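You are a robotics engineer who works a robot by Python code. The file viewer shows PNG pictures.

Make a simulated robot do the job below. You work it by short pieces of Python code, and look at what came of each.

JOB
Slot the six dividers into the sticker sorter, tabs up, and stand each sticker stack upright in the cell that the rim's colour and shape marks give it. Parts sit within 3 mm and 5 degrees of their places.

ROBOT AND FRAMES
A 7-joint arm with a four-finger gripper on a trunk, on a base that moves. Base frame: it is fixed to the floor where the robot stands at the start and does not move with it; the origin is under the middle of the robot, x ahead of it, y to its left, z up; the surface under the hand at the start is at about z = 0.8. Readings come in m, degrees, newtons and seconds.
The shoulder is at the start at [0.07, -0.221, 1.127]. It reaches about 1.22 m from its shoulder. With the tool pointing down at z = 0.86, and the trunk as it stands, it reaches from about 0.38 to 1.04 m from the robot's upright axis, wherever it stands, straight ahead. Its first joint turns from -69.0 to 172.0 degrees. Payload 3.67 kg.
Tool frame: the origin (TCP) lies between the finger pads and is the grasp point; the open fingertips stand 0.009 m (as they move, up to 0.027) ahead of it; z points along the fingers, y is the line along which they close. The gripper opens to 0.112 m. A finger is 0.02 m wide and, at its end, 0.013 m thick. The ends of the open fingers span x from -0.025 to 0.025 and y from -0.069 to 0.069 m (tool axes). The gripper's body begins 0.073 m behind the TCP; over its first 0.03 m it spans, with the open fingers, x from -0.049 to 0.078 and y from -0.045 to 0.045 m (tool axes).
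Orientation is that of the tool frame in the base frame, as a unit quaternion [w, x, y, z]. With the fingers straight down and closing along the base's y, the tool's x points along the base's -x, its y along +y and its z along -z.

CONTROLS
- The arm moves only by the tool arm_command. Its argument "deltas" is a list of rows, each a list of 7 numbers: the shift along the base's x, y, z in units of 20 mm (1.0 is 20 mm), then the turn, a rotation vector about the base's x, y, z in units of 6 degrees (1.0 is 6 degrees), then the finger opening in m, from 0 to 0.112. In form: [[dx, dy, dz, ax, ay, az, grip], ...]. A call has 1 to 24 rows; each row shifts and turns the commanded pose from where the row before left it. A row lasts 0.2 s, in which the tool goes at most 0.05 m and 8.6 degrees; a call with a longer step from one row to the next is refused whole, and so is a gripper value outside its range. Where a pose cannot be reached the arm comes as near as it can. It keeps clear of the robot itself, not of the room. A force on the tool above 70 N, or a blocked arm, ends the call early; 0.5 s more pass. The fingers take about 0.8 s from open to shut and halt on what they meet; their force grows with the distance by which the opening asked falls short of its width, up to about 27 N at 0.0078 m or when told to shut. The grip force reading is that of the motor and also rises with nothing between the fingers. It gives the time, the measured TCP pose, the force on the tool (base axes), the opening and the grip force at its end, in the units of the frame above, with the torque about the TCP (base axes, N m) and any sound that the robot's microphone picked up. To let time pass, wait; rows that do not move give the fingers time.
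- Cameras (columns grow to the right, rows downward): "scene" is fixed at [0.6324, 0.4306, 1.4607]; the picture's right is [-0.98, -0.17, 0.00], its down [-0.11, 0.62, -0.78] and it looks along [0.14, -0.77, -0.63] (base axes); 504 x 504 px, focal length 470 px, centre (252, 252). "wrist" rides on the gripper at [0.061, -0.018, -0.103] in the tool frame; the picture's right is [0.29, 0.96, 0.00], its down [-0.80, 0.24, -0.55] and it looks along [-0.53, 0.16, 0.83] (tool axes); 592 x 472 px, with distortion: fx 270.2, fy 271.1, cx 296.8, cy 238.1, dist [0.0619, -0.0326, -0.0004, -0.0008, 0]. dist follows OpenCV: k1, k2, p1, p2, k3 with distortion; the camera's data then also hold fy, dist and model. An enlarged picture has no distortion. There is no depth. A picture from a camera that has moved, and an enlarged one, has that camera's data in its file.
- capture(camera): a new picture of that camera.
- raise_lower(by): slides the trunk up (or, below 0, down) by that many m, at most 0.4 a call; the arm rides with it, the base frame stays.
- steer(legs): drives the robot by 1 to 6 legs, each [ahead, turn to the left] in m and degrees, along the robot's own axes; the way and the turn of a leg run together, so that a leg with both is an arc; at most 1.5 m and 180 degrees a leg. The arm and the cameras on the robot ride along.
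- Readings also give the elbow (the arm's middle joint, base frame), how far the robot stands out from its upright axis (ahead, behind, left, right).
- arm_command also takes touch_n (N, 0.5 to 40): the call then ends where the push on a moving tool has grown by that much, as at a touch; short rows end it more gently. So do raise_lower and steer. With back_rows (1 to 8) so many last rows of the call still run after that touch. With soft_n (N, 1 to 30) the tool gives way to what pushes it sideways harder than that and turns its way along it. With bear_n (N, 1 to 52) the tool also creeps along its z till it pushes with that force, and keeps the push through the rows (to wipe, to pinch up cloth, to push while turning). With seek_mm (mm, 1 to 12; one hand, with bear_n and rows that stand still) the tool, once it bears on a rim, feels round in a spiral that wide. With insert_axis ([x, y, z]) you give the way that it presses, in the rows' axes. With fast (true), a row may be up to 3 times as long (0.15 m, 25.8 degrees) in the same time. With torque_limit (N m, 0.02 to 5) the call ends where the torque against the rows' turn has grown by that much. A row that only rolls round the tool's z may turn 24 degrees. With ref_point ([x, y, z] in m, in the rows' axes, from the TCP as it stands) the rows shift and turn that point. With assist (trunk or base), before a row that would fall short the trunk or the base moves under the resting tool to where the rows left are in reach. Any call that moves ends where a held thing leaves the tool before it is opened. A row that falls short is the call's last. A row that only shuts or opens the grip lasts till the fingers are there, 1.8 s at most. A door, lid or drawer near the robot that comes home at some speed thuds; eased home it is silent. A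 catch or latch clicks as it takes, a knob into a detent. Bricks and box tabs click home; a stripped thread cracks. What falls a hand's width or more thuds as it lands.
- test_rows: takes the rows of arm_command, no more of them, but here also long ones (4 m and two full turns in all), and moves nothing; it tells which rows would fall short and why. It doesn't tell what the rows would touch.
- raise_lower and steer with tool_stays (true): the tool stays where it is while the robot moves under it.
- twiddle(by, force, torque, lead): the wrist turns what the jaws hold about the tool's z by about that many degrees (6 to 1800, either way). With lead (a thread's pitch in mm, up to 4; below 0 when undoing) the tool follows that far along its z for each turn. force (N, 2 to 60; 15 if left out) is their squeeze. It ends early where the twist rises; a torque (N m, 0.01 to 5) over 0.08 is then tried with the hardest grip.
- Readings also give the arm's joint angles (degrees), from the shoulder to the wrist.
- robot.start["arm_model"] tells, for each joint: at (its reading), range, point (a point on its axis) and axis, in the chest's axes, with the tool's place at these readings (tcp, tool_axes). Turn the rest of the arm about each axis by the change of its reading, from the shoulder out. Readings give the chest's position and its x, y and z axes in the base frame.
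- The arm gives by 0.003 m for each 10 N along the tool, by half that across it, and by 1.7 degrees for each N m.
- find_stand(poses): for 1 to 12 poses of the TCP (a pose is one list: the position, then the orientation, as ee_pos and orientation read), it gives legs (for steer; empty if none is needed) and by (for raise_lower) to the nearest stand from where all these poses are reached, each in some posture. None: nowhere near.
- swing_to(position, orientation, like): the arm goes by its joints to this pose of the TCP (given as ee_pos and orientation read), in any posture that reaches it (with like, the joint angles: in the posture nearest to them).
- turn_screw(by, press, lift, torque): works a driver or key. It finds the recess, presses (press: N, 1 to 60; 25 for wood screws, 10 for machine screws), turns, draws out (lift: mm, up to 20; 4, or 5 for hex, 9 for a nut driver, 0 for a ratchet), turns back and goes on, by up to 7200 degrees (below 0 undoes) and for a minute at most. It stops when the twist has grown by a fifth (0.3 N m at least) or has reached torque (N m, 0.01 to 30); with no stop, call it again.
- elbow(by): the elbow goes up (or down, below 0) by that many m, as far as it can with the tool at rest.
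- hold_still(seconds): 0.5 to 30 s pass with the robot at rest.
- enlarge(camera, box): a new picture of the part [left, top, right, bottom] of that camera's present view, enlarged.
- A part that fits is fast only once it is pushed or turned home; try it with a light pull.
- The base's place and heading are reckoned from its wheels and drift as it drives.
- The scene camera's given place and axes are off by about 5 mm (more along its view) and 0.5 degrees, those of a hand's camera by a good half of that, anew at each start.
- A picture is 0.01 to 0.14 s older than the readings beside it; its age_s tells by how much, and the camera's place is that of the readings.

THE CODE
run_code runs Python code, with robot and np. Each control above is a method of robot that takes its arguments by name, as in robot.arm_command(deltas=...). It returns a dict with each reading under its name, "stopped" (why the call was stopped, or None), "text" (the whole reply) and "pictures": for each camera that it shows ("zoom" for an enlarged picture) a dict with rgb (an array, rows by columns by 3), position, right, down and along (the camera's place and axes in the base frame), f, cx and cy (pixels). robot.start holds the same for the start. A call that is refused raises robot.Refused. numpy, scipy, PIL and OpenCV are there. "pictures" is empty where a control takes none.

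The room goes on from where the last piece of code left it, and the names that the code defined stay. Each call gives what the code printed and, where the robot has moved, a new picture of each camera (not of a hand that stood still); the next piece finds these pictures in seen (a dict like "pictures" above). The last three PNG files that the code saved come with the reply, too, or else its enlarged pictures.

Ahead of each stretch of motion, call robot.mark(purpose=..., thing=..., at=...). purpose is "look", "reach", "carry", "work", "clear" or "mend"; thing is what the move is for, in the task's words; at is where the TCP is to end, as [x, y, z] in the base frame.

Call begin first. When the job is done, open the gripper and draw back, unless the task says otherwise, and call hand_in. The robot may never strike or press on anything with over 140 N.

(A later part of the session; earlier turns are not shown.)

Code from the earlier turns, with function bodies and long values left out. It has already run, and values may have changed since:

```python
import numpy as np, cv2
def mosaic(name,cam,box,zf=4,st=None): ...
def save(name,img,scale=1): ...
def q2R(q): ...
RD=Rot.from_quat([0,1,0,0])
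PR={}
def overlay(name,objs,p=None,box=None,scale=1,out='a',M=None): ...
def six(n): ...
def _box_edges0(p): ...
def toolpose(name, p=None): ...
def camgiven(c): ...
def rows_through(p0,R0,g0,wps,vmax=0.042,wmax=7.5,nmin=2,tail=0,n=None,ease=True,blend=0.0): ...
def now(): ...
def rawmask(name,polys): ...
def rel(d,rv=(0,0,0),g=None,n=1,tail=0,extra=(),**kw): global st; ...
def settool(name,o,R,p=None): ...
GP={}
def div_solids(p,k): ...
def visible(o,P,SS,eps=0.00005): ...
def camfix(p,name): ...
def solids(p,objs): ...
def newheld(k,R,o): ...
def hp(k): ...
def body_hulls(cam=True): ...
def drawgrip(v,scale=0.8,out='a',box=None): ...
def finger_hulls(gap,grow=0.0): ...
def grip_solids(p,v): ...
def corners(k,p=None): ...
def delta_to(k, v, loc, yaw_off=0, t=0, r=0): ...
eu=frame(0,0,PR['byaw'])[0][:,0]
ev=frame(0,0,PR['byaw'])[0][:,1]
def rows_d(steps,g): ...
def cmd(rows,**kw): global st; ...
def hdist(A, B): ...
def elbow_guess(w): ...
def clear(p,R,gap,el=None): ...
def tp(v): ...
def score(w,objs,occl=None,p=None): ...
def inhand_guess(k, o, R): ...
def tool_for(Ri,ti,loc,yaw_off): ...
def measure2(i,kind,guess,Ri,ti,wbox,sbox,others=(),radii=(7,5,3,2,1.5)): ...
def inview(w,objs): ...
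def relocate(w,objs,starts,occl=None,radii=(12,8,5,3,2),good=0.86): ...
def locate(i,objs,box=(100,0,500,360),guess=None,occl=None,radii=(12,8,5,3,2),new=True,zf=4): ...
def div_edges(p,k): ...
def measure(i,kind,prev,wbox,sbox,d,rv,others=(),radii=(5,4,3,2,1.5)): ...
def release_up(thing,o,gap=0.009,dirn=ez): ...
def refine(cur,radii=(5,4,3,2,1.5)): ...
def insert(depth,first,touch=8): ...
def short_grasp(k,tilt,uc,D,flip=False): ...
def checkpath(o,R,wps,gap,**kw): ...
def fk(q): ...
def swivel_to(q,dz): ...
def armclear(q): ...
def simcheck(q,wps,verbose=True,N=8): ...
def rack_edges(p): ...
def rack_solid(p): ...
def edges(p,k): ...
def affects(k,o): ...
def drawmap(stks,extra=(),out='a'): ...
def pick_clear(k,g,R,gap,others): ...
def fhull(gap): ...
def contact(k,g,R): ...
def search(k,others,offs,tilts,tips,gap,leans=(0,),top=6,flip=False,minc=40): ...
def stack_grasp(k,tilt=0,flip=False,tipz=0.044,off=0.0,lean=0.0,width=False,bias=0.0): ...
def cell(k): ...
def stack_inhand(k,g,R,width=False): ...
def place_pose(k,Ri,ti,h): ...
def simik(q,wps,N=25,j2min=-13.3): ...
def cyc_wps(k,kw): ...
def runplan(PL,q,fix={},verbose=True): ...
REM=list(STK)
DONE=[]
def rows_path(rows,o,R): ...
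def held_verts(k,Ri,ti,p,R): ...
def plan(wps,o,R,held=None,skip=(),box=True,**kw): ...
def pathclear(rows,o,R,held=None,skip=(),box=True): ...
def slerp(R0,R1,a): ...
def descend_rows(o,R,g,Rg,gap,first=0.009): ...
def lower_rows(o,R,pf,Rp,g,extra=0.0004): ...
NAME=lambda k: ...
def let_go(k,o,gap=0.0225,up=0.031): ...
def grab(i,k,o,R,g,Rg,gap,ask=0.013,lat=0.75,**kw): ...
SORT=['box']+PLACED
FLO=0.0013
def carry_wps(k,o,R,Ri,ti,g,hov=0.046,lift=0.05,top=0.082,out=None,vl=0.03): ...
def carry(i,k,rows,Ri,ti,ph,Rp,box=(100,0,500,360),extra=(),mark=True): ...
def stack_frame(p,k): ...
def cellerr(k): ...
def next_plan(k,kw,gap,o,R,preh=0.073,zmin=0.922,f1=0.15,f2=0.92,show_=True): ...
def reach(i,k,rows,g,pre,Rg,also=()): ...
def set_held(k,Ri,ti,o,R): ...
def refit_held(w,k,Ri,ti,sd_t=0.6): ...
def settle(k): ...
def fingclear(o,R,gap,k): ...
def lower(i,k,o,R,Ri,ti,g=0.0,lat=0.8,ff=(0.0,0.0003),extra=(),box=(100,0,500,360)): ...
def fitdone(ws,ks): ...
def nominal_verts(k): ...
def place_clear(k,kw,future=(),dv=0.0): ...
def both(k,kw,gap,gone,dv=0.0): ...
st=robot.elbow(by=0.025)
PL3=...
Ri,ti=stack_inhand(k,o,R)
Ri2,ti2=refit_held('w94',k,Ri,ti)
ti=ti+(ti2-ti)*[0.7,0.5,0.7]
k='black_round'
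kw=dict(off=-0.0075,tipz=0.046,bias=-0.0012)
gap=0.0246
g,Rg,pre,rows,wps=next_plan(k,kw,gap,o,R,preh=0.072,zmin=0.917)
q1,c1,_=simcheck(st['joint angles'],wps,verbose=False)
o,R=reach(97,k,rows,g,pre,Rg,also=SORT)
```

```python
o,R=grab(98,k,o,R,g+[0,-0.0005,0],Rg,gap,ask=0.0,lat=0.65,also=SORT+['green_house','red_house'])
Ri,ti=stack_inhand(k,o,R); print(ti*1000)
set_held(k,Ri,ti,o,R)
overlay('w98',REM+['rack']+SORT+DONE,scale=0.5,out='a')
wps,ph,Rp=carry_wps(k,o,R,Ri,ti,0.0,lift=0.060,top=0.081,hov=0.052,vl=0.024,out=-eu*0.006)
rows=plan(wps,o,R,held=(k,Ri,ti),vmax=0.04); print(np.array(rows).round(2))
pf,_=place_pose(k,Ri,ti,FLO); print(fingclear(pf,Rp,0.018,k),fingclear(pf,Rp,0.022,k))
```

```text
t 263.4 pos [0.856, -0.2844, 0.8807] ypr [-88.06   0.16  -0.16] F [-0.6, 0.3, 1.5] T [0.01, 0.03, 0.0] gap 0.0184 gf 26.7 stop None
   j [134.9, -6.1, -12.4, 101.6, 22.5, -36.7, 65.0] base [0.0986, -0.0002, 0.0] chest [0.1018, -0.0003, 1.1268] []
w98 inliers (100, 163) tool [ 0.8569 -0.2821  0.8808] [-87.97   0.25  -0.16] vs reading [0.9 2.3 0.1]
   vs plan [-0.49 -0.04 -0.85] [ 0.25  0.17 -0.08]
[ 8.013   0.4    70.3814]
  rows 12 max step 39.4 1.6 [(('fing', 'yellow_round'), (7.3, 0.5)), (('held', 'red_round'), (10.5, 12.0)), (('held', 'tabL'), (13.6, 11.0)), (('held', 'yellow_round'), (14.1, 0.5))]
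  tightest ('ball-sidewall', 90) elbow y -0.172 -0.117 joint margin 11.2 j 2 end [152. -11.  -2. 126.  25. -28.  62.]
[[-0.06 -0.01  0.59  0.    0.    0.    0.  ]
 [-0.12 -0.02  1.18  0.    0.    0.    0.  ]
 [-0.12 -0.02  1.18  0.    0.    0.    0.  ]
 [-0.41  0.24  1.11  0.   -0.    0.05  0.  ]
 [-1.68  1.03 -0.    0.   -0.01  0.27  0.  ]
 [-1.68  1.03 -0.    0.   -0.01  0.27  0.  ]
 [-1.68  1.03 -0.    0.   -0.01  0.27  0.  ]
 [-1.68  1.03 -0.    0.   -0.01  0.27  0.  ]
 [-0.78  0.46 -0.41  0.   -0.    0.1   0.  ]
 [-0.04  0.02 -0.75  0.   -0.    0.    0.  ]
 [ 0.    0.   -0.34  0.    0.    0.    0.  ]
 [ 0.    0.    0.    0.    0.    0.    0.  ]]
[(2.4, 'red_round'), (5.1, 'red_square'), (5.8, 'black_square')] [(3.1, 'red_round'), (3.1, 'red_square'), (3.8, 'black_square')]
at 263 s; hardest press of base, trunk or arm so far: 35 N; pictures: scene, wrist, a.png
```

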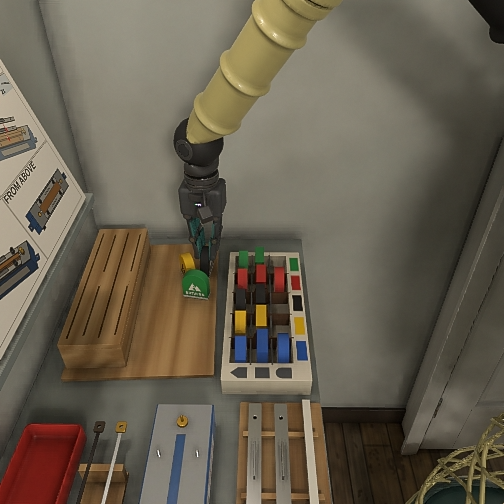

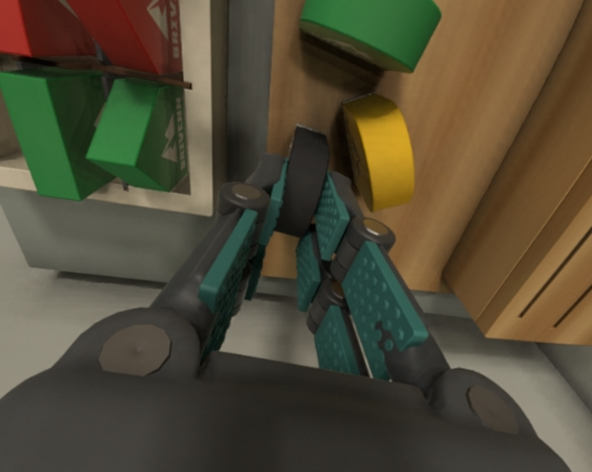

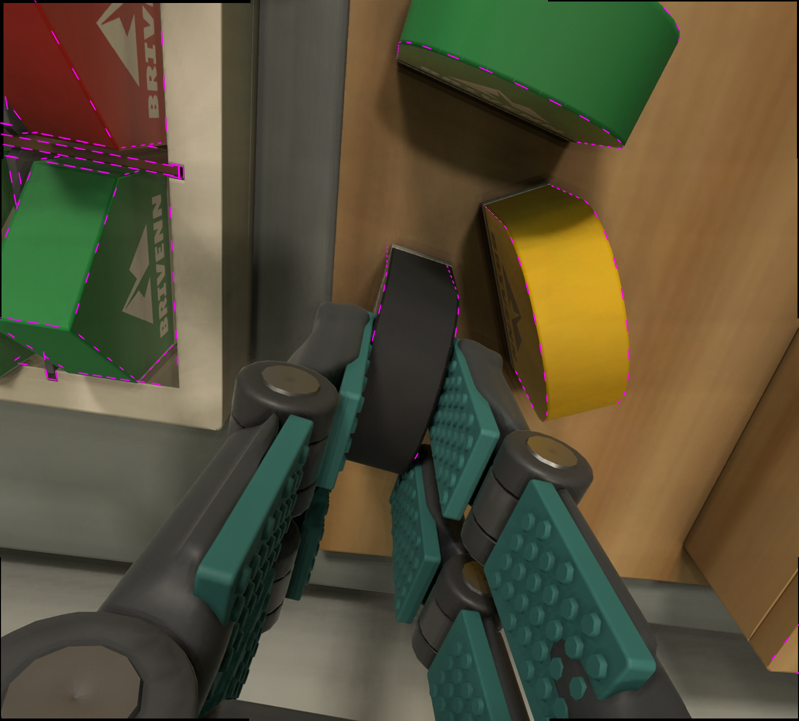

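```python
o,R=carry(99,k,rows,Ri,ti,ph,Rp,extra=['yellow_square','yellow_house','black_square'])
Ri2,ti2=refit_held('w99',k,Ri,ti)
overlay('w99',SORT+DONE+[k],scale=0.6,out='a')
```

```text
t 265.9 pos [0.6916, -0.1875, 0.9325] ypr [-80.59   0.07   0.09] F [0.0, 0.2, -0.3] T [0.01, -0.01, 0.01] gap 0.0184 gf 26.6 stop None
   j [152.0, -11.5, -2.5, 125.8, 24.8, -28.2, 61.6] base [0.0986, -0.0002, 0.0] chest [0.1018, -0.0002, 1.1268] []
[0.4437, -0.1223, 1.5603]
w99 inliers (304, 440) tool [ 0.6921 -0.1868  0.9332] [-80.51   0.17   0.06] vs reading [0.5 0.7 0.7]
   vs plan [-0.09 -0.69  1.74] [-0.08 -0.07  0.01]
   stack vs cell [-0.14 -0.77 53.73]
   in-hand change mm [ 0.02  0.61 -0.76] deg [-0.91  0.01  0.15] (9, 23)
at 266 s; hardest press of base, trunk or arm so far: 35 N; pictures: scene, wrist, a.png
```

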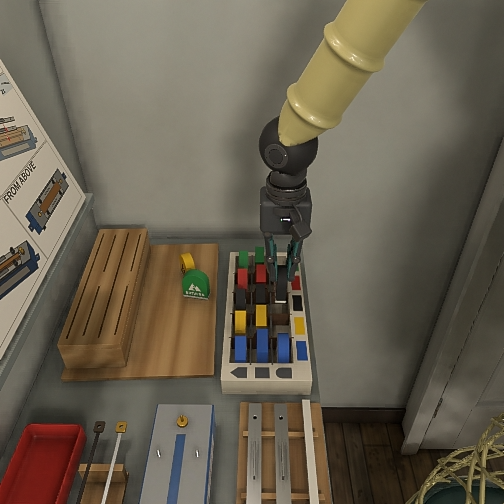

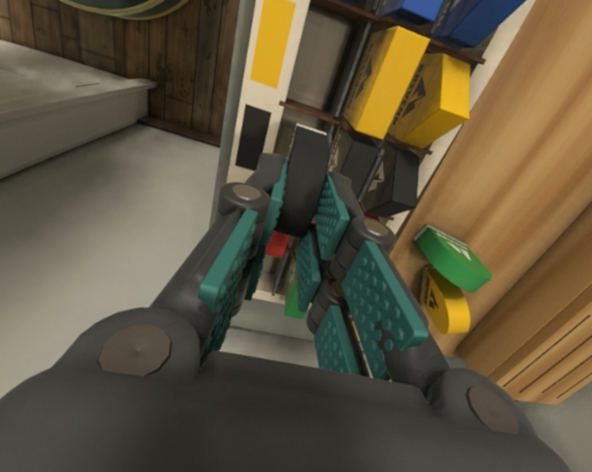

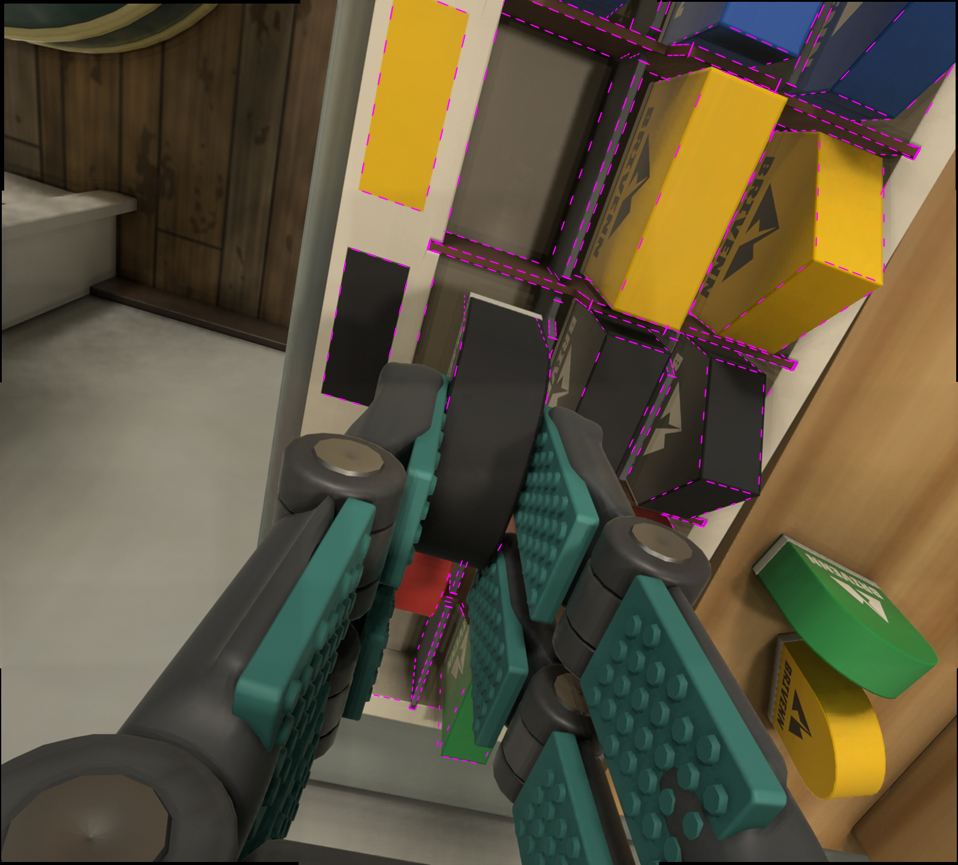

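```python
Ri2,ti2=refit_held('w99',k,Ri2,ti2)
ti=ti+(ti2-ti)*[0.5,0.8,0.7]
o,R=lower(100,k,o,R,Ri,ti,ff=(0.0,0.0),lat=0.7,extra=['yellow_square','yellow_house','black_square'])
overlay('w100',SORT+DONE+[k],scale=0.5,out='a')
```

```text
in-hand change mm [ 0.22  0.68 -0.24] deg [-0.71  0.27 -0.17] (13, 23)
t 268.8 pos [0.6914, -0.1875, 0.8804] ypr [-80.59   0.07   0.09] F [0.6, 0.8, 0.8] T [0.0, 0.01, -0.02] gap 0.0184 gf 26.5 stop stopped in row 5: the force on the tool changed by as much as was asked; the commanded pose now lies on the row's line, as far along as the tool got
   j [146.5, -10.1, -1.7, 125.9, 25.9, -22.2, 60.6] base [0.0986, -0.0002, 0.0] chest [0.1017, -0.0002, 1.1268] []
w100 inliers (203, 310) tool [ 0.6916 -0.187   0.8806] [-80.53   0.17   0.08] vs reading [0.2 0.5 0.2]
   vs plan [ 0.37 -0.54  0.55] [-0.06 -0.1  -0.01]
   stack vs cell (array([ 0.38, -0.69,  0.54]), np.float64(-0.01)) [(2.2, 'red_round'), (3.6, 'red_square'), (4.3, 'black_square')]
at 269 s; hardest press of base, trunk or arm so far: 35 N; pictures: scene, wrist, a.png
```

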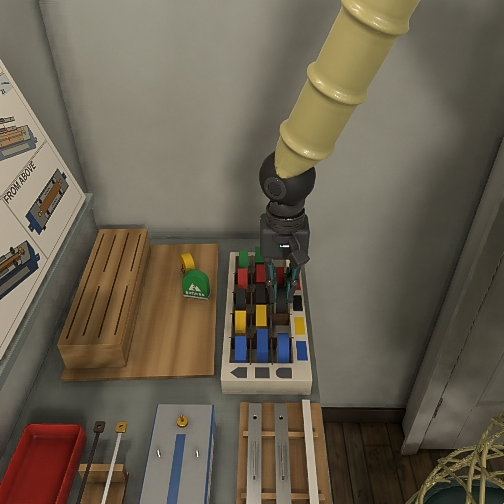

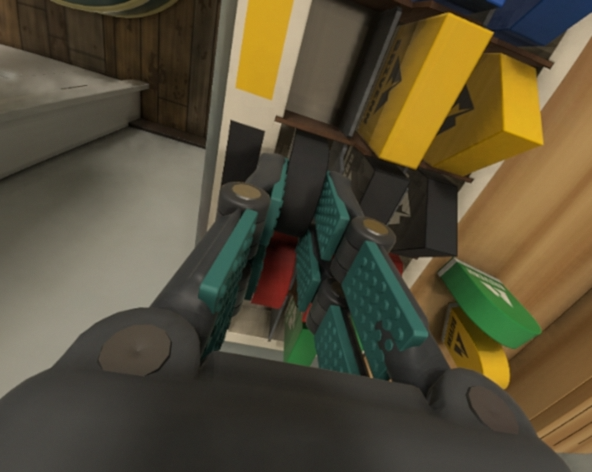

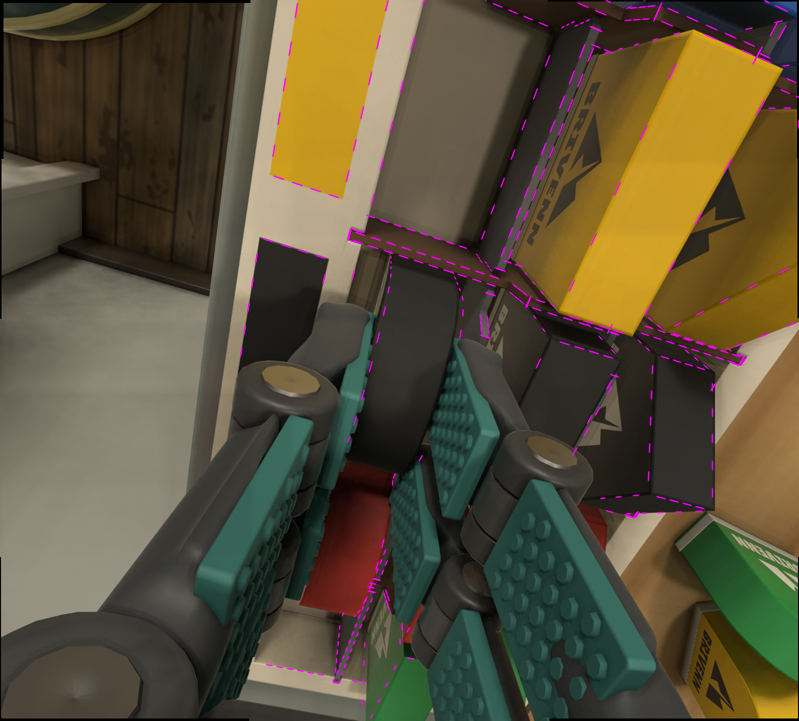

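```python
settle(k); o=let_go(k,o,gap=0.0225,up=0.033)
k,kw,gap=PL3[4]
g,Rg,pre,rows,wps=next_plan(k,kw,gap,o,R,preh=0.072,zmin=0.920)
q1,c1,_=simcheck(st['joint angles'],wps,verbose=False); assert c1>25
o,R=reach(101,k,rows,g,pre,Rg,also=SORT+['green_house','red_house','black_house'])
overlay('w101',REM+['rack']+SORT+DONE,scale=0.6,out='a')
```

```text
t 270.3 pos [0.6903, -0.1872, 0.9138] ypr [-80.59   0.07   0.09] F [-0.4, 0.5, 0.0] T [0.01, 0.02, -0.03] gap 0.0222 gf 0.1 stop None
   j [150.1, -11.1, -2.1, 126.0, 25.4, -25.9, 61.1] base [0.0986, -0.0002, 0.0] chest [0.1018, -0.0003, 1.1268] []
  rows 8 max step 41.3 5.6 [(('fing', 'yellow_round'), (13.1, 7.0)), (('fing', 'red_house'), (18.6, 3.0)), (('fing', 'black_round'), (19.7, 0.5)), (('fing', 'black_house'), (19.9, 1.5))]
  tightest ('ball-sidewall', 120) elbow y -0.193 -0.123 joint margin 12.0 j 2 end [136.  -3.  -6.  97.  11. -40.  44.]
  pick [('green_round', 9.2), ('rack', 56.9)] [190, 190]
t 272.3 pos [0.8909, -0.2467, 0.909] ypr [-54.67   0.05  -0.15] F [0.3, -0.8, 0.4] T [0.0, 0.02, 0.03] gap 0.0256 gf 0.0 stop None
   j [135.8, -3.8, -6.3, 96.6, 10.9, -40.1, 44.2] base [0.0986, -0.0002, 0.0] chest [0.1019, 0.0002, 1.1269] []
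[0.5577, -0.1907, 1.477]
w101 inliers (81, 114) tool [ 0.8912 -0.2466  0.9079] [-54.57   0.06  -0.19] vs reading [ 0.3  0.1 -1.1]
   vs plan [ 0.46 -0.24  0.31] [-0.06  0.19 -0.03]
at 272 s; hardest press of base, trunk or arm so far: 35 N; pictures: scene, wrist, a.png
```

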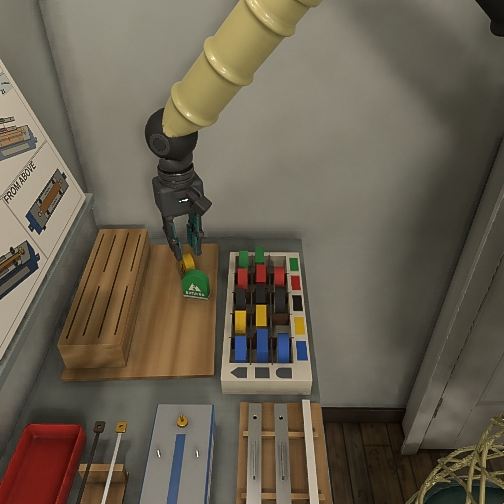

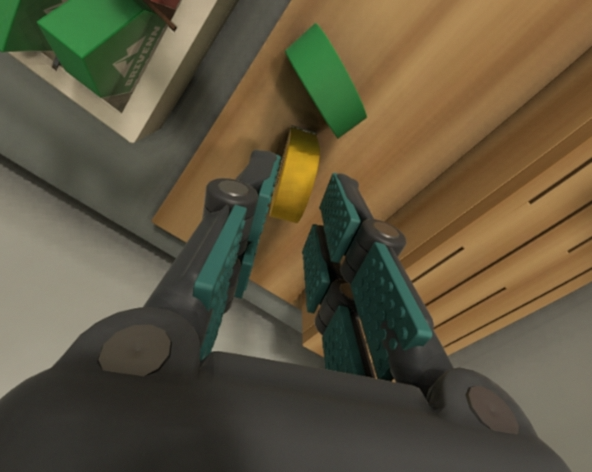

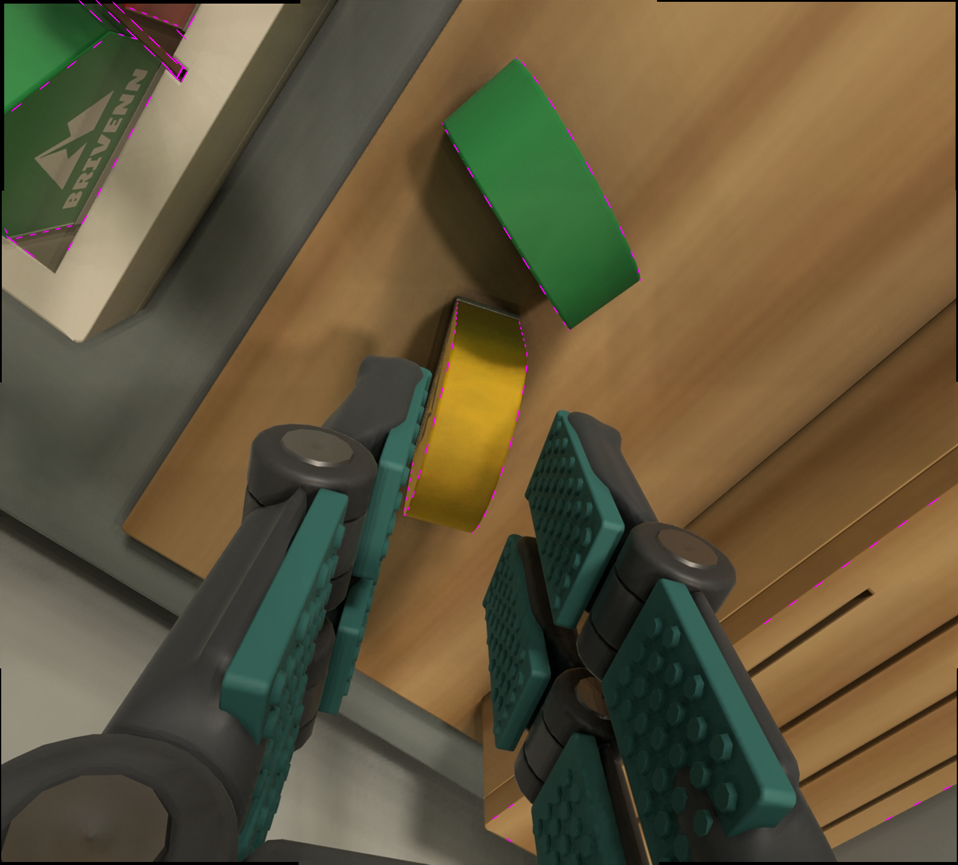

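```python
o,R=grab(102,k,o,R,g,Rg,gap,ask=0.0,also=SORT+['green_house'])
Ri,ti=stack_inhand(k,o,R); print(ti*1000)
set_held(k,Ri,ti,o,R)
overlay('w102',REM+['rack']+SORT+DONE,scale=0.5,out='a')
wps,ph,Rp=carry_wps(k,o,R,Ri,ti,0.0,lift=0.068,top=0.081,hov=0.052,vl=0.024,out=-ev*0.003)
rows=plan(wps,o,R,held=(k,Ri,ti),vmax=0.04); print(np.array(rows).round(2))
pf,_=place_pose(k,Ri,ti,FLO); print(fingclear(pf,Rp,0.018,k),fingclear(pf,Rp,0.022,k))
```

```text
t 274.5 pos [0.8892, -0.246, 0.8789] ypr [-54.51  -0.2    0.36] F [-0.2, -1.0, 1.0] T [0.01, -0.01, -0.01] gap 0.0179 gf 26.8 stop None
   j [133.7, -3.6, -5.9, 97.0, 11.3, -37.0, 44.0] base [0.0986, -0.0002, 0.0] chest [0.1019, -0.0001, 1.1269] []
w102 inliers (27, 47) tool [ 0.89   -0.2452  0.8794] [-54.54  -0.23   0.35] vs reading [0.8 0.8 0.5]
   vs plan [-0.72  1.21  0.75] [ 0.01 -0.42  0.01]
[-0.8253  0.4    68.9575]
  rows 14 max step 37.8 4.1 [(('fing', 'green_round'), (10.0, 0.5)), (('held', 'black_round'), (10.2, 13.0)), (('held', 'blue_round'), (10.6, 14.0)), (('held', 'green_round'), (11.1, 0.5))]
  tightest ('body-sidewall', 119) elbow y -0.192 -0.098 joint margin 9.7 j 2 end [153. -13.   5. 126.  20. -27.  73.]
[[ 0.   -0.02  0.57  0.    0.    0.    0.  ]
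 [ 0.01 -0.05  1.13  0.    0.    0.    0.  ]
 [ 0.01 -0.05  1.13  0.    0.    0.    0.  ]
 [-0.26  0.13  1.07 -0.    0.   -0.1   0.  ]
 [-1.45  0.88  0.15 -0.    0.01 -0.61  0.  ]
 [-1.61  0.98 -0.   -0.    0.01 -0.68  0.  ]
 [-1.61  0.98 -0.   -0.    0.01 -0.68  0.  ]
 [-1.61  0.98 -0.   -0.    0.01 -0.68  0.  ]
 [-1.61  0.98 -0.   -0.    0.01 -0.68  0.  ]
 [-1.61  0.98 -0.   -0.    0.01 -0.68  0.  ]
 [-0.65  0.39 -0.43 -0.    0.   -0.22  0.  ]
 [-0.02  0.01 -0.74 -0.    0.   -0.01  0.  ]
 [ 0.    0.   -0.33  0.    0.    0.    0.  ]
 [ 0.    0.    0.    0.    0.    0.    0.  ]]
[(5.0, 'yellow_square'), (5.7, 'blue_square'), (8.1, 'blue_round')] [(3.0, 'yellow_square'), (4.9, 'blue_square'), (8.0, 'black_square')]
at 275 s; hardest press of base, trunk or arm so far: 35 N; pictures: scene, wrist, a.png
```

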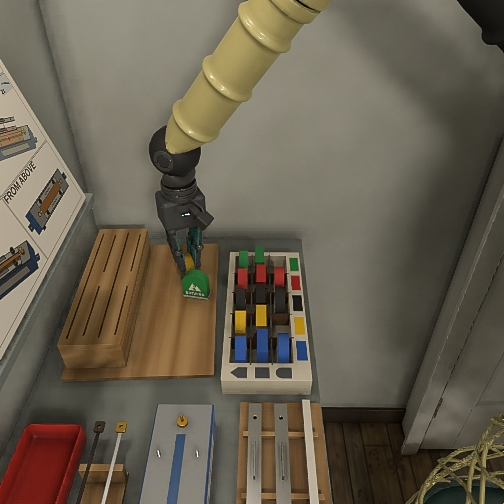

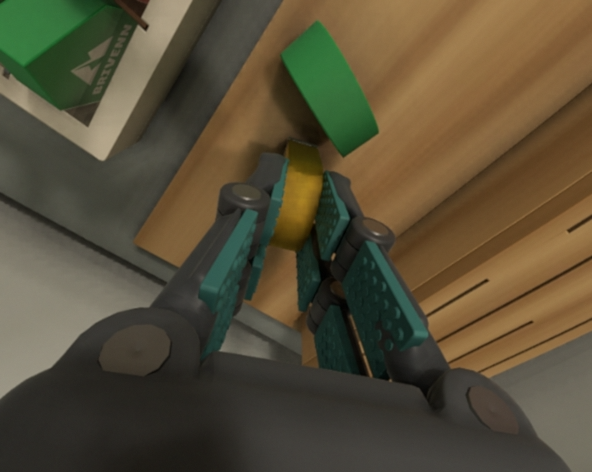

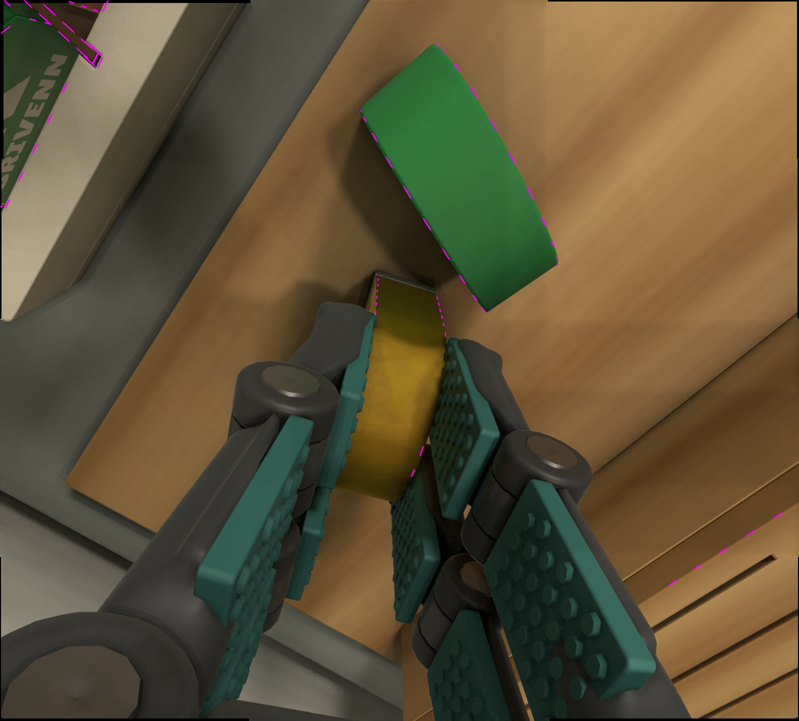

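```python
o,R=carry(103,k,rows,Ri,ti,ph,Rp,extra=['blue_square','blue_house','yellow_square','yellow_house'])
Ri2,ti2=refit_held('w103',k,Ri,ti)
overlay('w103',SORT+DONE+[k],scale=0.6,out='a')
```

```text
t 277.5 pos [0.6811, -0.1231, 0.9301] ypr [-80.51   0.2   -0.47] F [0.5, 0.0, 0.5] T [0.02, -0.01, -0.01] gap 0.0179 gf 27.1 stop None
   j [153.2, -13.2, 4.9, 125.9, 21.1, -27.8, 72.0] base [0.0986, -0.0002, 0.0] chest [0.1017, 0.0001, 1.1271] []
[0.4327, -0.0977, 1.5682]
w103 inliers (350, 445) tool [ 0.6809 -0.1228  0.9304] [-80.47   0.19  -0.46] vs reading [-0.2  0.3  0.3]
   vs plan [-0.57 -1.22  0.32] [0.34 0.52 0.05]
   stack vs cell [-1.31 -0.6  52.31]
   in-hand change mm [ 0.4  -0.51 -0.72] deg [ 0.76 -0.19 -0.44] (11, 13)
at 277 s; hardest press of base, trunk or arm so far: 35 N; pictures: scene, wrist, a.png
```

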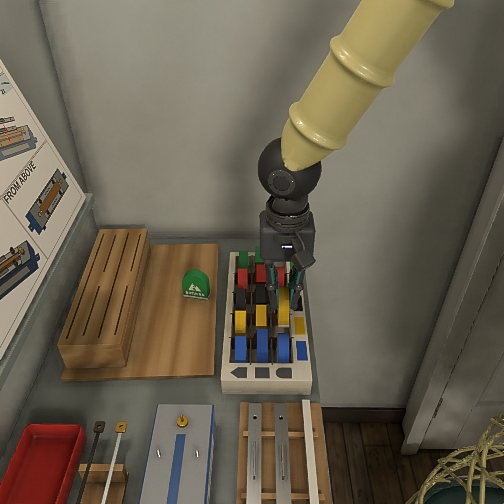

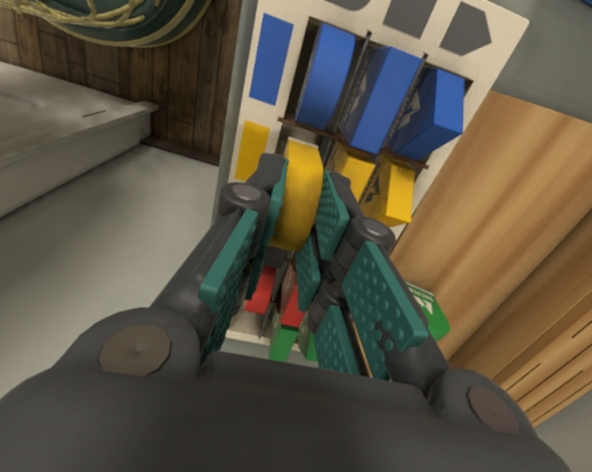

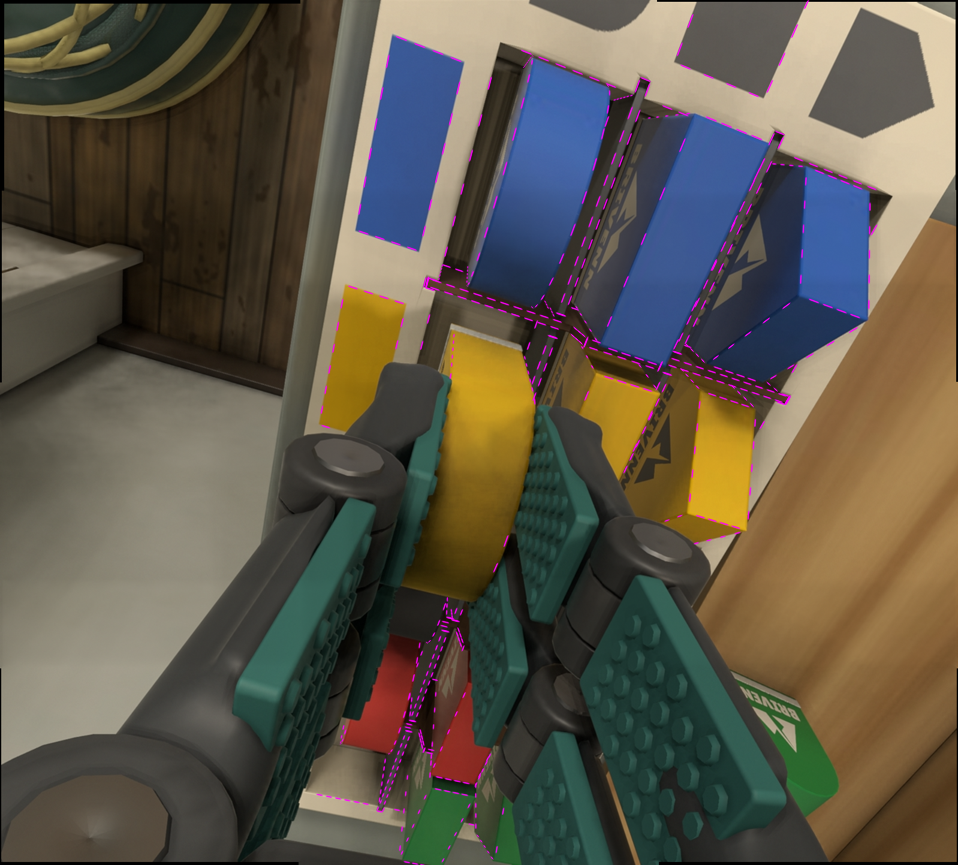

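```python
ti=ti+(ti2-ti)*[0.7,0.6,0.7]
o,R=lower(104,k,o,R,Ri,ti,ff=(0.0,0.0),lat=0.7,extra=['blue_square','blue_house','blue_round','yellow_square','yellow_house'])
overlay('w104',SORT+DONE+[k],scale=0.5,out='a')
```

```text
t 280.4 pos [0.6833, -0.1233, 0.8796] ypr [-80.51  -0.25   0.06] F [-0.1, 0.8, 2.9] T [0.07, 0.03, -0.01] gap 0.0179 gf 26.6 stop stopped in row 6: the force on the tool changed by as much as was asked; the commanded pose now lies on the row's line, as far along as the tool got
   j [147.4, -13.1, 5.2, 125.9, 22.1, -21.4, 71.2] base [0.0986, -0.0002, 0.0] chest [0.1017, -0.0001, 1.127] []
w104 inliers (210, 352) tool [ 0.6824 -0.1227  0.8787] [-80.44  -0.21   0.09] vs reading [-0.9  0.6 -0.9]
   vs plan [ 0.59 -0.83 -0.17] [ 0.04 -0.09  0.09]
   stack vs cell (array([ 0.56, -0.89, -0.17]), np.float64(0.09)) [(2.0, 'yellow_square'), (5.9, 'blue_square'), (6.5, 'black_square')]
at 280 s; hardest press of base, trunk or arm so far: 35 N; pictures: scene, wrist, a.png
```

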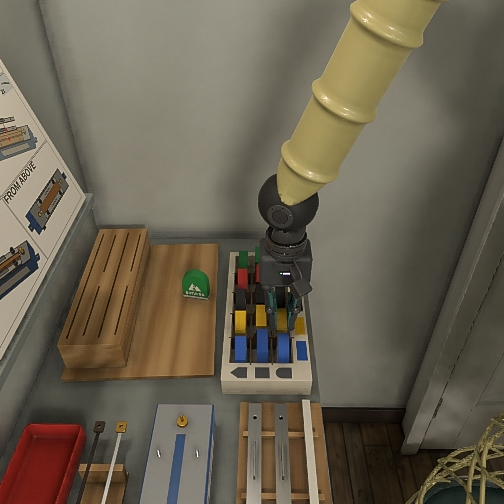

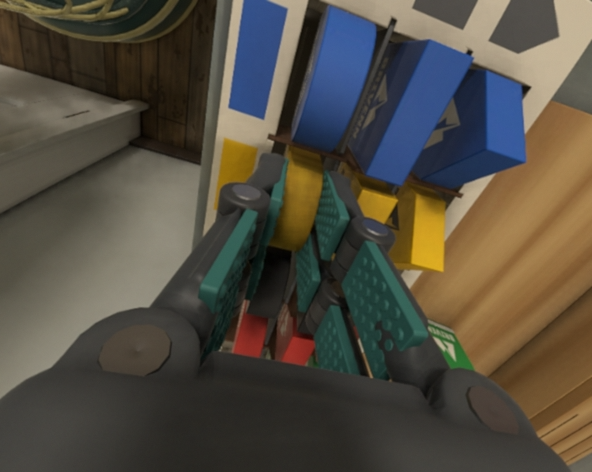

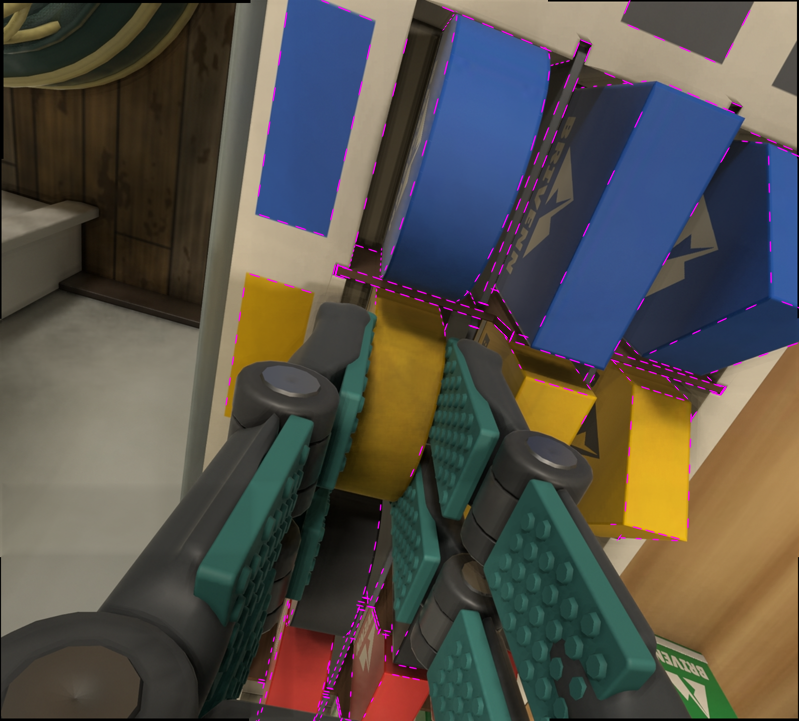

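```python
settle(k); o=let_go(k,o,gap=0.022,up=0.035)
k,kw,gap=PL3[5]
g,Rg,pre,rows,wps=next_plan(k,kw,gap,o,R,preh=0.072,zmin=0.920)
q1,c1,_=simcheck(st['joint angles'],wps,verbose=False); assert c1>25
o,R=reach(105,k,rows,g,pre,Rg,also=SORT+['green_house','red_house','black_house'])
overlay('w105',REM+['rack']+SORT+DONE,scale=0.6,out='a')
```

```text
t 281.7 pos [0.6823, -0.1241, 0.9149] ypr [-80.51  -0.17   0.15] F [1.8, 0.2, -0.8] T [0.04, 0.01, 0.0] gap 0.0215 gf 0.0 stop None
   j [151.6, -13.5, 5.0, 126.2, 21.8, -25.4, 71.5] base [0.0986, -0.0002, 0.0] chest [0.102, -0.0002, 1.127] []
  rows 13 max step 22.6 7.8 [(('fing', 'green_round'), (13.5, 13.0)), (('fing', 'black_house'), (18.7, 6.0)), (('fing', 'yellow_house'), (19.0, 3.5)), (('fing', 'yellow_round'), (19.4, 0.5))]
  tightest ('elbow-sidewall', 108) elbow y -0.272 -0.1 joint margin 9.9 j 2 end [138.   6.   8. 102. -16. -38.  17.]
  pick [('rack', 79.8)] [190, 190]
t 284.7 pos [0.8612, -0.2003, 0.908] ypr [-1.72 -0.23  0.23] F [-0.1, -0.5, -0.4] T [-0.01, 0.01, -0.02] gap 0.0273 gf 0.1 stop None
   j [137.8, 6.1, 8.0, 101.6, -16.0, -37.6, 16.3] base [0.0986, -0.0002, 0.0] chest [0.1019, -0.0002, 1.1269] []
[0.5483, -0.2709, 1.485]
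w105 inliers (106, 156) tool [ 0.8617 -0.2001  0.9075] [-1.77 -0.3   0.14] vs reading [ 0.5  0.2 -0.5]
   vs plan [ 0.64 -0.18 -0.12] [ 0.13 -0.31  0.  ]
at 285 s; hardest press of base, trunk or arm so far: 35 N; pictures: scene, wrist, a.png
```

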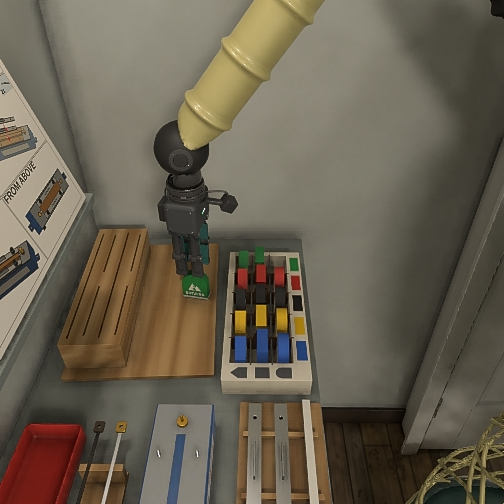

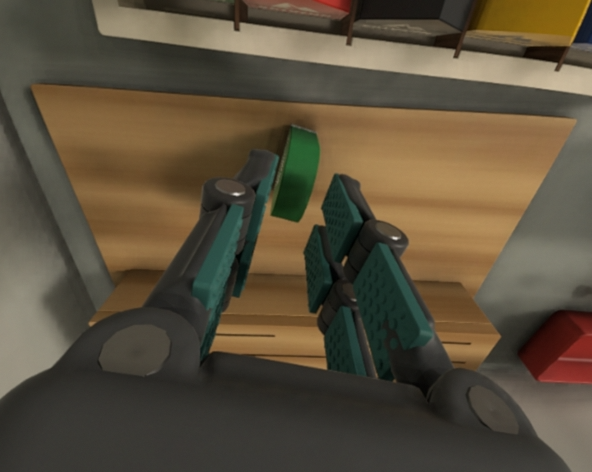

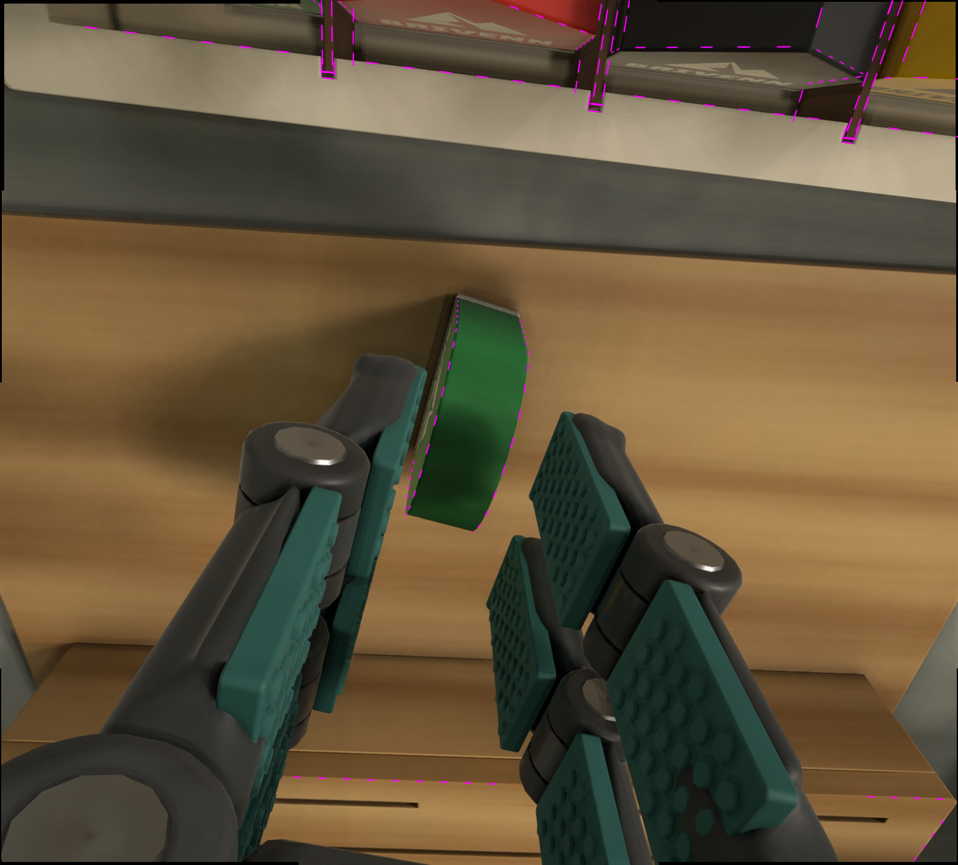

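```python
o,R=grab(106,k,o,R,g,Rg,gap,ask=0.0,also=SORT+['red_house','black_house'])
Ri,ti=stack_inhand(k,o,R); print(ti*1000)
set_held(k,Ri,ti,o,R)
overlay('w106',REM+['rack']+SORT+DONE,scale=0.5,out='a')
wps,ph,Rp=carry_wps(k,o,R,Ri,ti,0.0,lift=0.030,top=0.081,hov=0.050,vl=0.024)
wps[1]=(wps[1][0]+(ph-o)*[0.1,0.1,0],slerp(R,Rp,0.2),*wps[1][2:])
rows=plan(wps,o,R,held=(k,Ri,ti),vmax=0.04); print(np.array(rows).round(2))
pf,_=place_pose(k,Ri,ti,FLO); print(fingclear(pf,Rp,0.018,k),fingclear(pf,Rp,0.022,k))
```

```text
t 286.7 pos [0.8589, -0.1981, 0.8802] ypr [-1.72  0.23 -0.  ] F [-0.8, -0.2, -0.3] T [0.01, -0.01, 0.0] gap 0.0185 gf 27.0 stop None
   j [135.4, 5.6, 7.7, 101.5, -16.0, -35.7, 16.5] base [0.0986, -0.0002, 0.0] chest [0.1018, -0.0002, 1.1269] []
w106 inliers (41, 70) tool [ 0.8606 -0.1995  0.8823] [-1.81  0.33  0.04] vs reading [ 1.7 -1.4  2.1]
   vs plan [-0.48  0.37  3.7 ] [ 0.05  0.33 -0.04]
[-0.6094  0.4    71.8996]
  rows 16 max step 23.8 7.7 [(('held', 'red_round'), (7.9, 15.0)), (('held', 'green_house'), (15.8, 9.5)), (('held', 'red_house'), (15.9, 7.0)), (('held', 'tabS'), (15.9, 15.0))]
  tightest ('ball-shelf', 107) elbow y -0.272 -0.209 joint margin 17.4 j 1 end [150.  -1.  -9. 123.  13. -28.  62.]
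[[ 0.    0.    0.57  0.    0.    0.    0.  ]
 [-0.09 -0.05  1.13 -0.    0.   -0.21  0.  ]
 [-0.46 -0.27  1.06 -0.    0.   -1.1   0.  ]
 [-0.46 -0.27  1.06 -0.    0.   -1.1   0.  ]
 [-0.7  -0.41  0.22 -0.    0.   -1.25  0.  ]
 [-0.77 -0.45 -0.   -0.    0.   -1.29  0.  ]
 [-0.77 -0.45 -0.   -0.    0.   -1.29  0.  ]
 [-0.77 -0.45 -0.   -0.    0.   -1.29  0.  ]
 [-0.77 -0.45 -0.   -0.    0.   -1.29  0.  ]
 [-0.77 -0.45 -0.   -0.    0.   -1.29  0.  ]
 [-0.77 -0.45 -0.   -0.    0.   -1.29  0.  ]
 [-0.77 -0.45 -0.   -0.    0.   -1.29  0.  ]
 [-0.48 -0.28 -0.5  -0.    0.   -0.47  0.  ]
 [ 0.    0.   -0.76  0.    0.    0.    0.  ]
 [ 0.    0.   -0.33  0.    0.    0.    0.  ]
 [ 0.    0.    0.    0.    0.    0.    0.  ]]
[(6.2, 'green_square'), (7.6, 'red_square'), (8.1, 'red_round')] [(4.2, 'green_square'), (6.5, 'red_square'), (8.3, 'red_round')]
at 287 s; hardest press of base, trunk or arm so far: 35 N; pictures: scene, wrist, a.png
```

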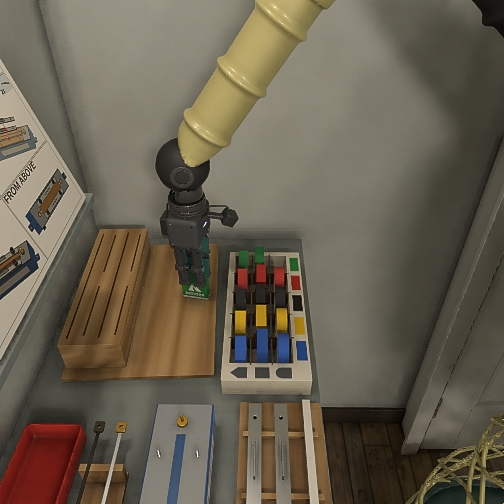

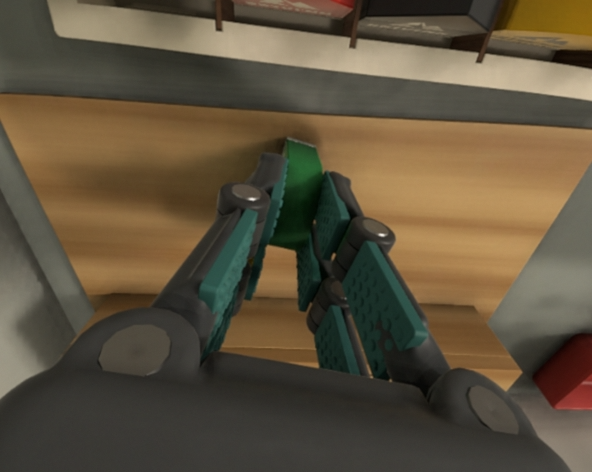

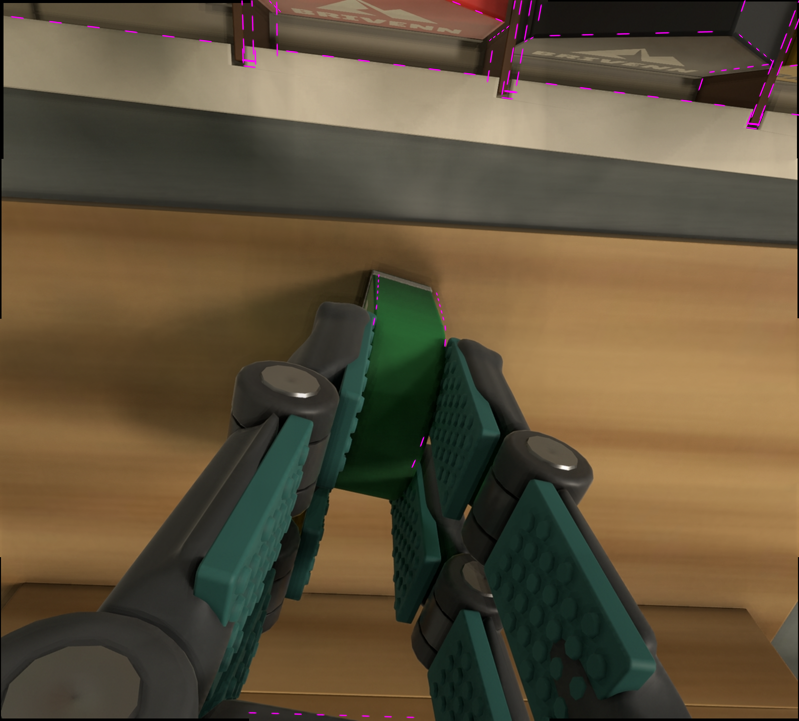

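```python
mosaic('w107','wrist',[20,0,592,400],4,st); GP['w107']='w107'
objs=['rack']+SORT+['red_house','black_house','yellow_house']
best=None
for d in ((0,0,0),(0,0.002,0),(-0.001,0.002,0.001),(0.001,0.002,-0.001),(0,0.003,0.001)):
    s=relocate('w107',objs,[(g+np.array(d),q2R(st['orientation']))],objs+DONE+[k],(10,7,5,3,2),good=2); o,R=tp('w107'); print(s,((o-g)*1000).round(2),(R*RD.inv()).as_euler('ZYX',degrees=True).round(2))
    if best is None or s[0]>best[0]: best=(s[0],{a:PR[a] for a in six('w107')})
PR.update(best[1]); o,R=tp('w107')
PR[k+'_x'],PR[k+'_y'],PR[k+'_a']=0.8608,-0.1995,-91.8; settle(k)
Ri,ti=stack_inhand(k,o,R); print(ti*1000); set_held(k,Ri,ti,o,R)
overlay('w107',REM+['rack']+SORT+DONE,scale=0.45,out='a')
```

```text
(36, 82) [-0.38 -0.14  0.89] [-1.7   0.21  0.12]
(39, 87) [-0.21  2.16  0.85] [-1.65  0.26 -0.03]
(79, 118) [-1.15  2.25  0.88] [-1.8   0.07 -0.08]
(28, 52) [ 0.98  1.83 -0.38] [-1.65  0.12  0.14]
(41, 70) [-0.14  2.54  0.46] [-1.83  0.18 -0.07]
[-1.0308  0.4    69.0801]
at 287 s; hardest press of base, trunk or arm so far: 35 N; pictures: a.png
```

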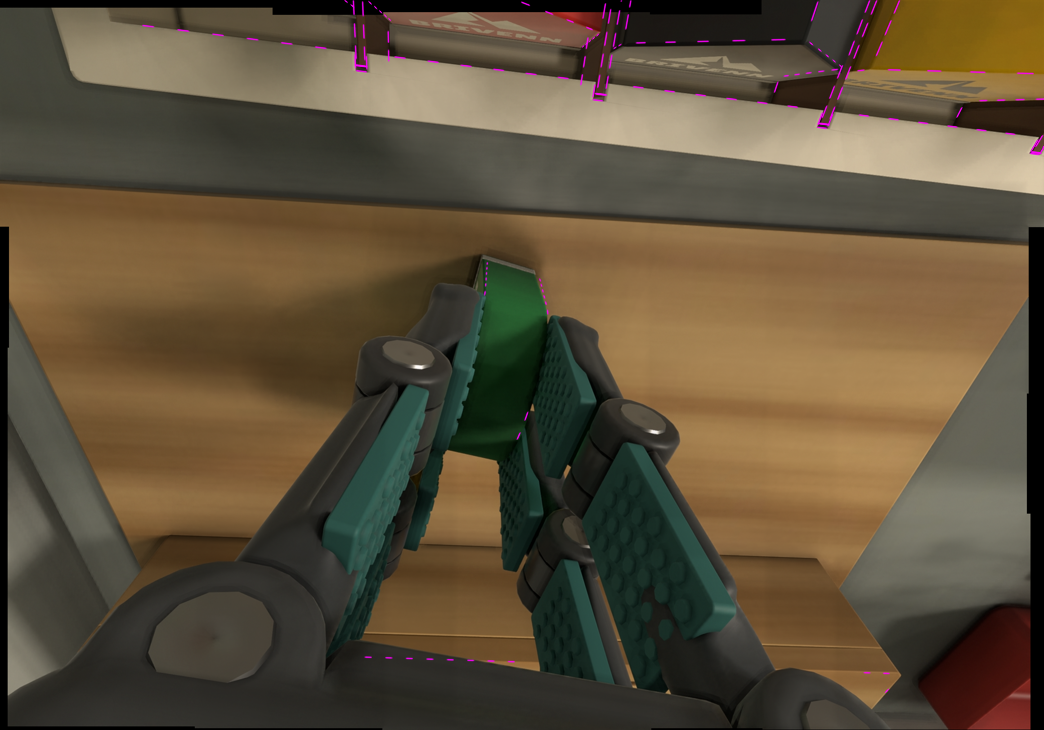

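```python
wps,ph,Rp=carry_wps(k,o,R,Ri,ti,0.0,lift=0.030,top=0.081,hov=0.052,vl=0.024)
wps[1]=(wps[1][0]+(ph-o)*[0.1,0.1,0],slerp(R,Rp,0.2),*wps[1][2:])
rows=plan(wps,o,R,held=(k,Ri,ti),vmax=0.04)
o,R=carry(108,k,rows,Ri,ti,ph,Rp,extra=['red_square','red_house','red_round','green_square','green_house'])
Ri2,ti2=refit_held('w108',k,Ri,ti,sd_t=1.2)
Ri2,ti2=refit_held('w108',k,Ri2,ti2,sd_t=1.2); print((ti2-ti)*1000)
set_held(k,Ri2,ti2,o,R); print(cellerr(k),PR[k+'_rx'],PR[k+'_ry'])
overlay('w108',SORT+DONE+[k],scale=0.7,out='a')
c=mosaic('s_tmp','scene',[230,205,314,289],6,st); save('b',c['rgb'],1.4)
```

```text
rows 16 max step 23.6 7.7 [(('held', 'red_round'), (8.7, 16.0)), (('held', 'red_house'), (15.9, 8.0)), (('held', 'green_house'), (15.9, 9.5)), (('held', 'tabS'), (17.2, 16.0))]
  tightest ('ball-shelf', 107) elbow y -0.269 -0.206 joint margin 17.6 j 1 end [150.  -2.  -9. 123.  13. -28.  62.]
t 290.1 pos [0.7088, -0.29, 0.931] ypr [-80.51   0.16   0.01] F [0.0, 0.1, -1.2] T [0.0, 0.03, 0.0] gap 0.018 gf 27.0 stop None
   j [149.9, -1.4, -9.4, 123.0, 13.0, -28.0, 61.3] base [0.0986, -0.0002, 0.0] chest [0.1016, -0.0002, 1.1268] []
[0.4639, -0.2186, 1.5588]
w108 inliers (227, 405) tool [ 0.709  -0.2891  0.9308] [-80.24   0.1   -0.03] vs reading [ 0.2  0.9 -0.2]
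   vs plan [-0.16 -1.62  0.59] [0.02 0.04 0.28]
   stack vs cell [-0.47 -1.54 52.59]
   in-hand change mm [ 0.71  0.26 -0.13] deg [-0.16  0.1  -0.78] (12, 13)
   in-hand change mm [0.01 0.03 0.16] deg [-0.02  0.03 -0.06] (12, 13)
[0.7212 0.2927 0.0367]
(array([-0.18, -0.82, 51.25]), np.float64(1.12)) -0.15052284279277486 0.1420079436931188
at 290 s; hardest press of base, trunk or arm so far: 35 N; pictures: scene, wrist, a.png, b.png
```

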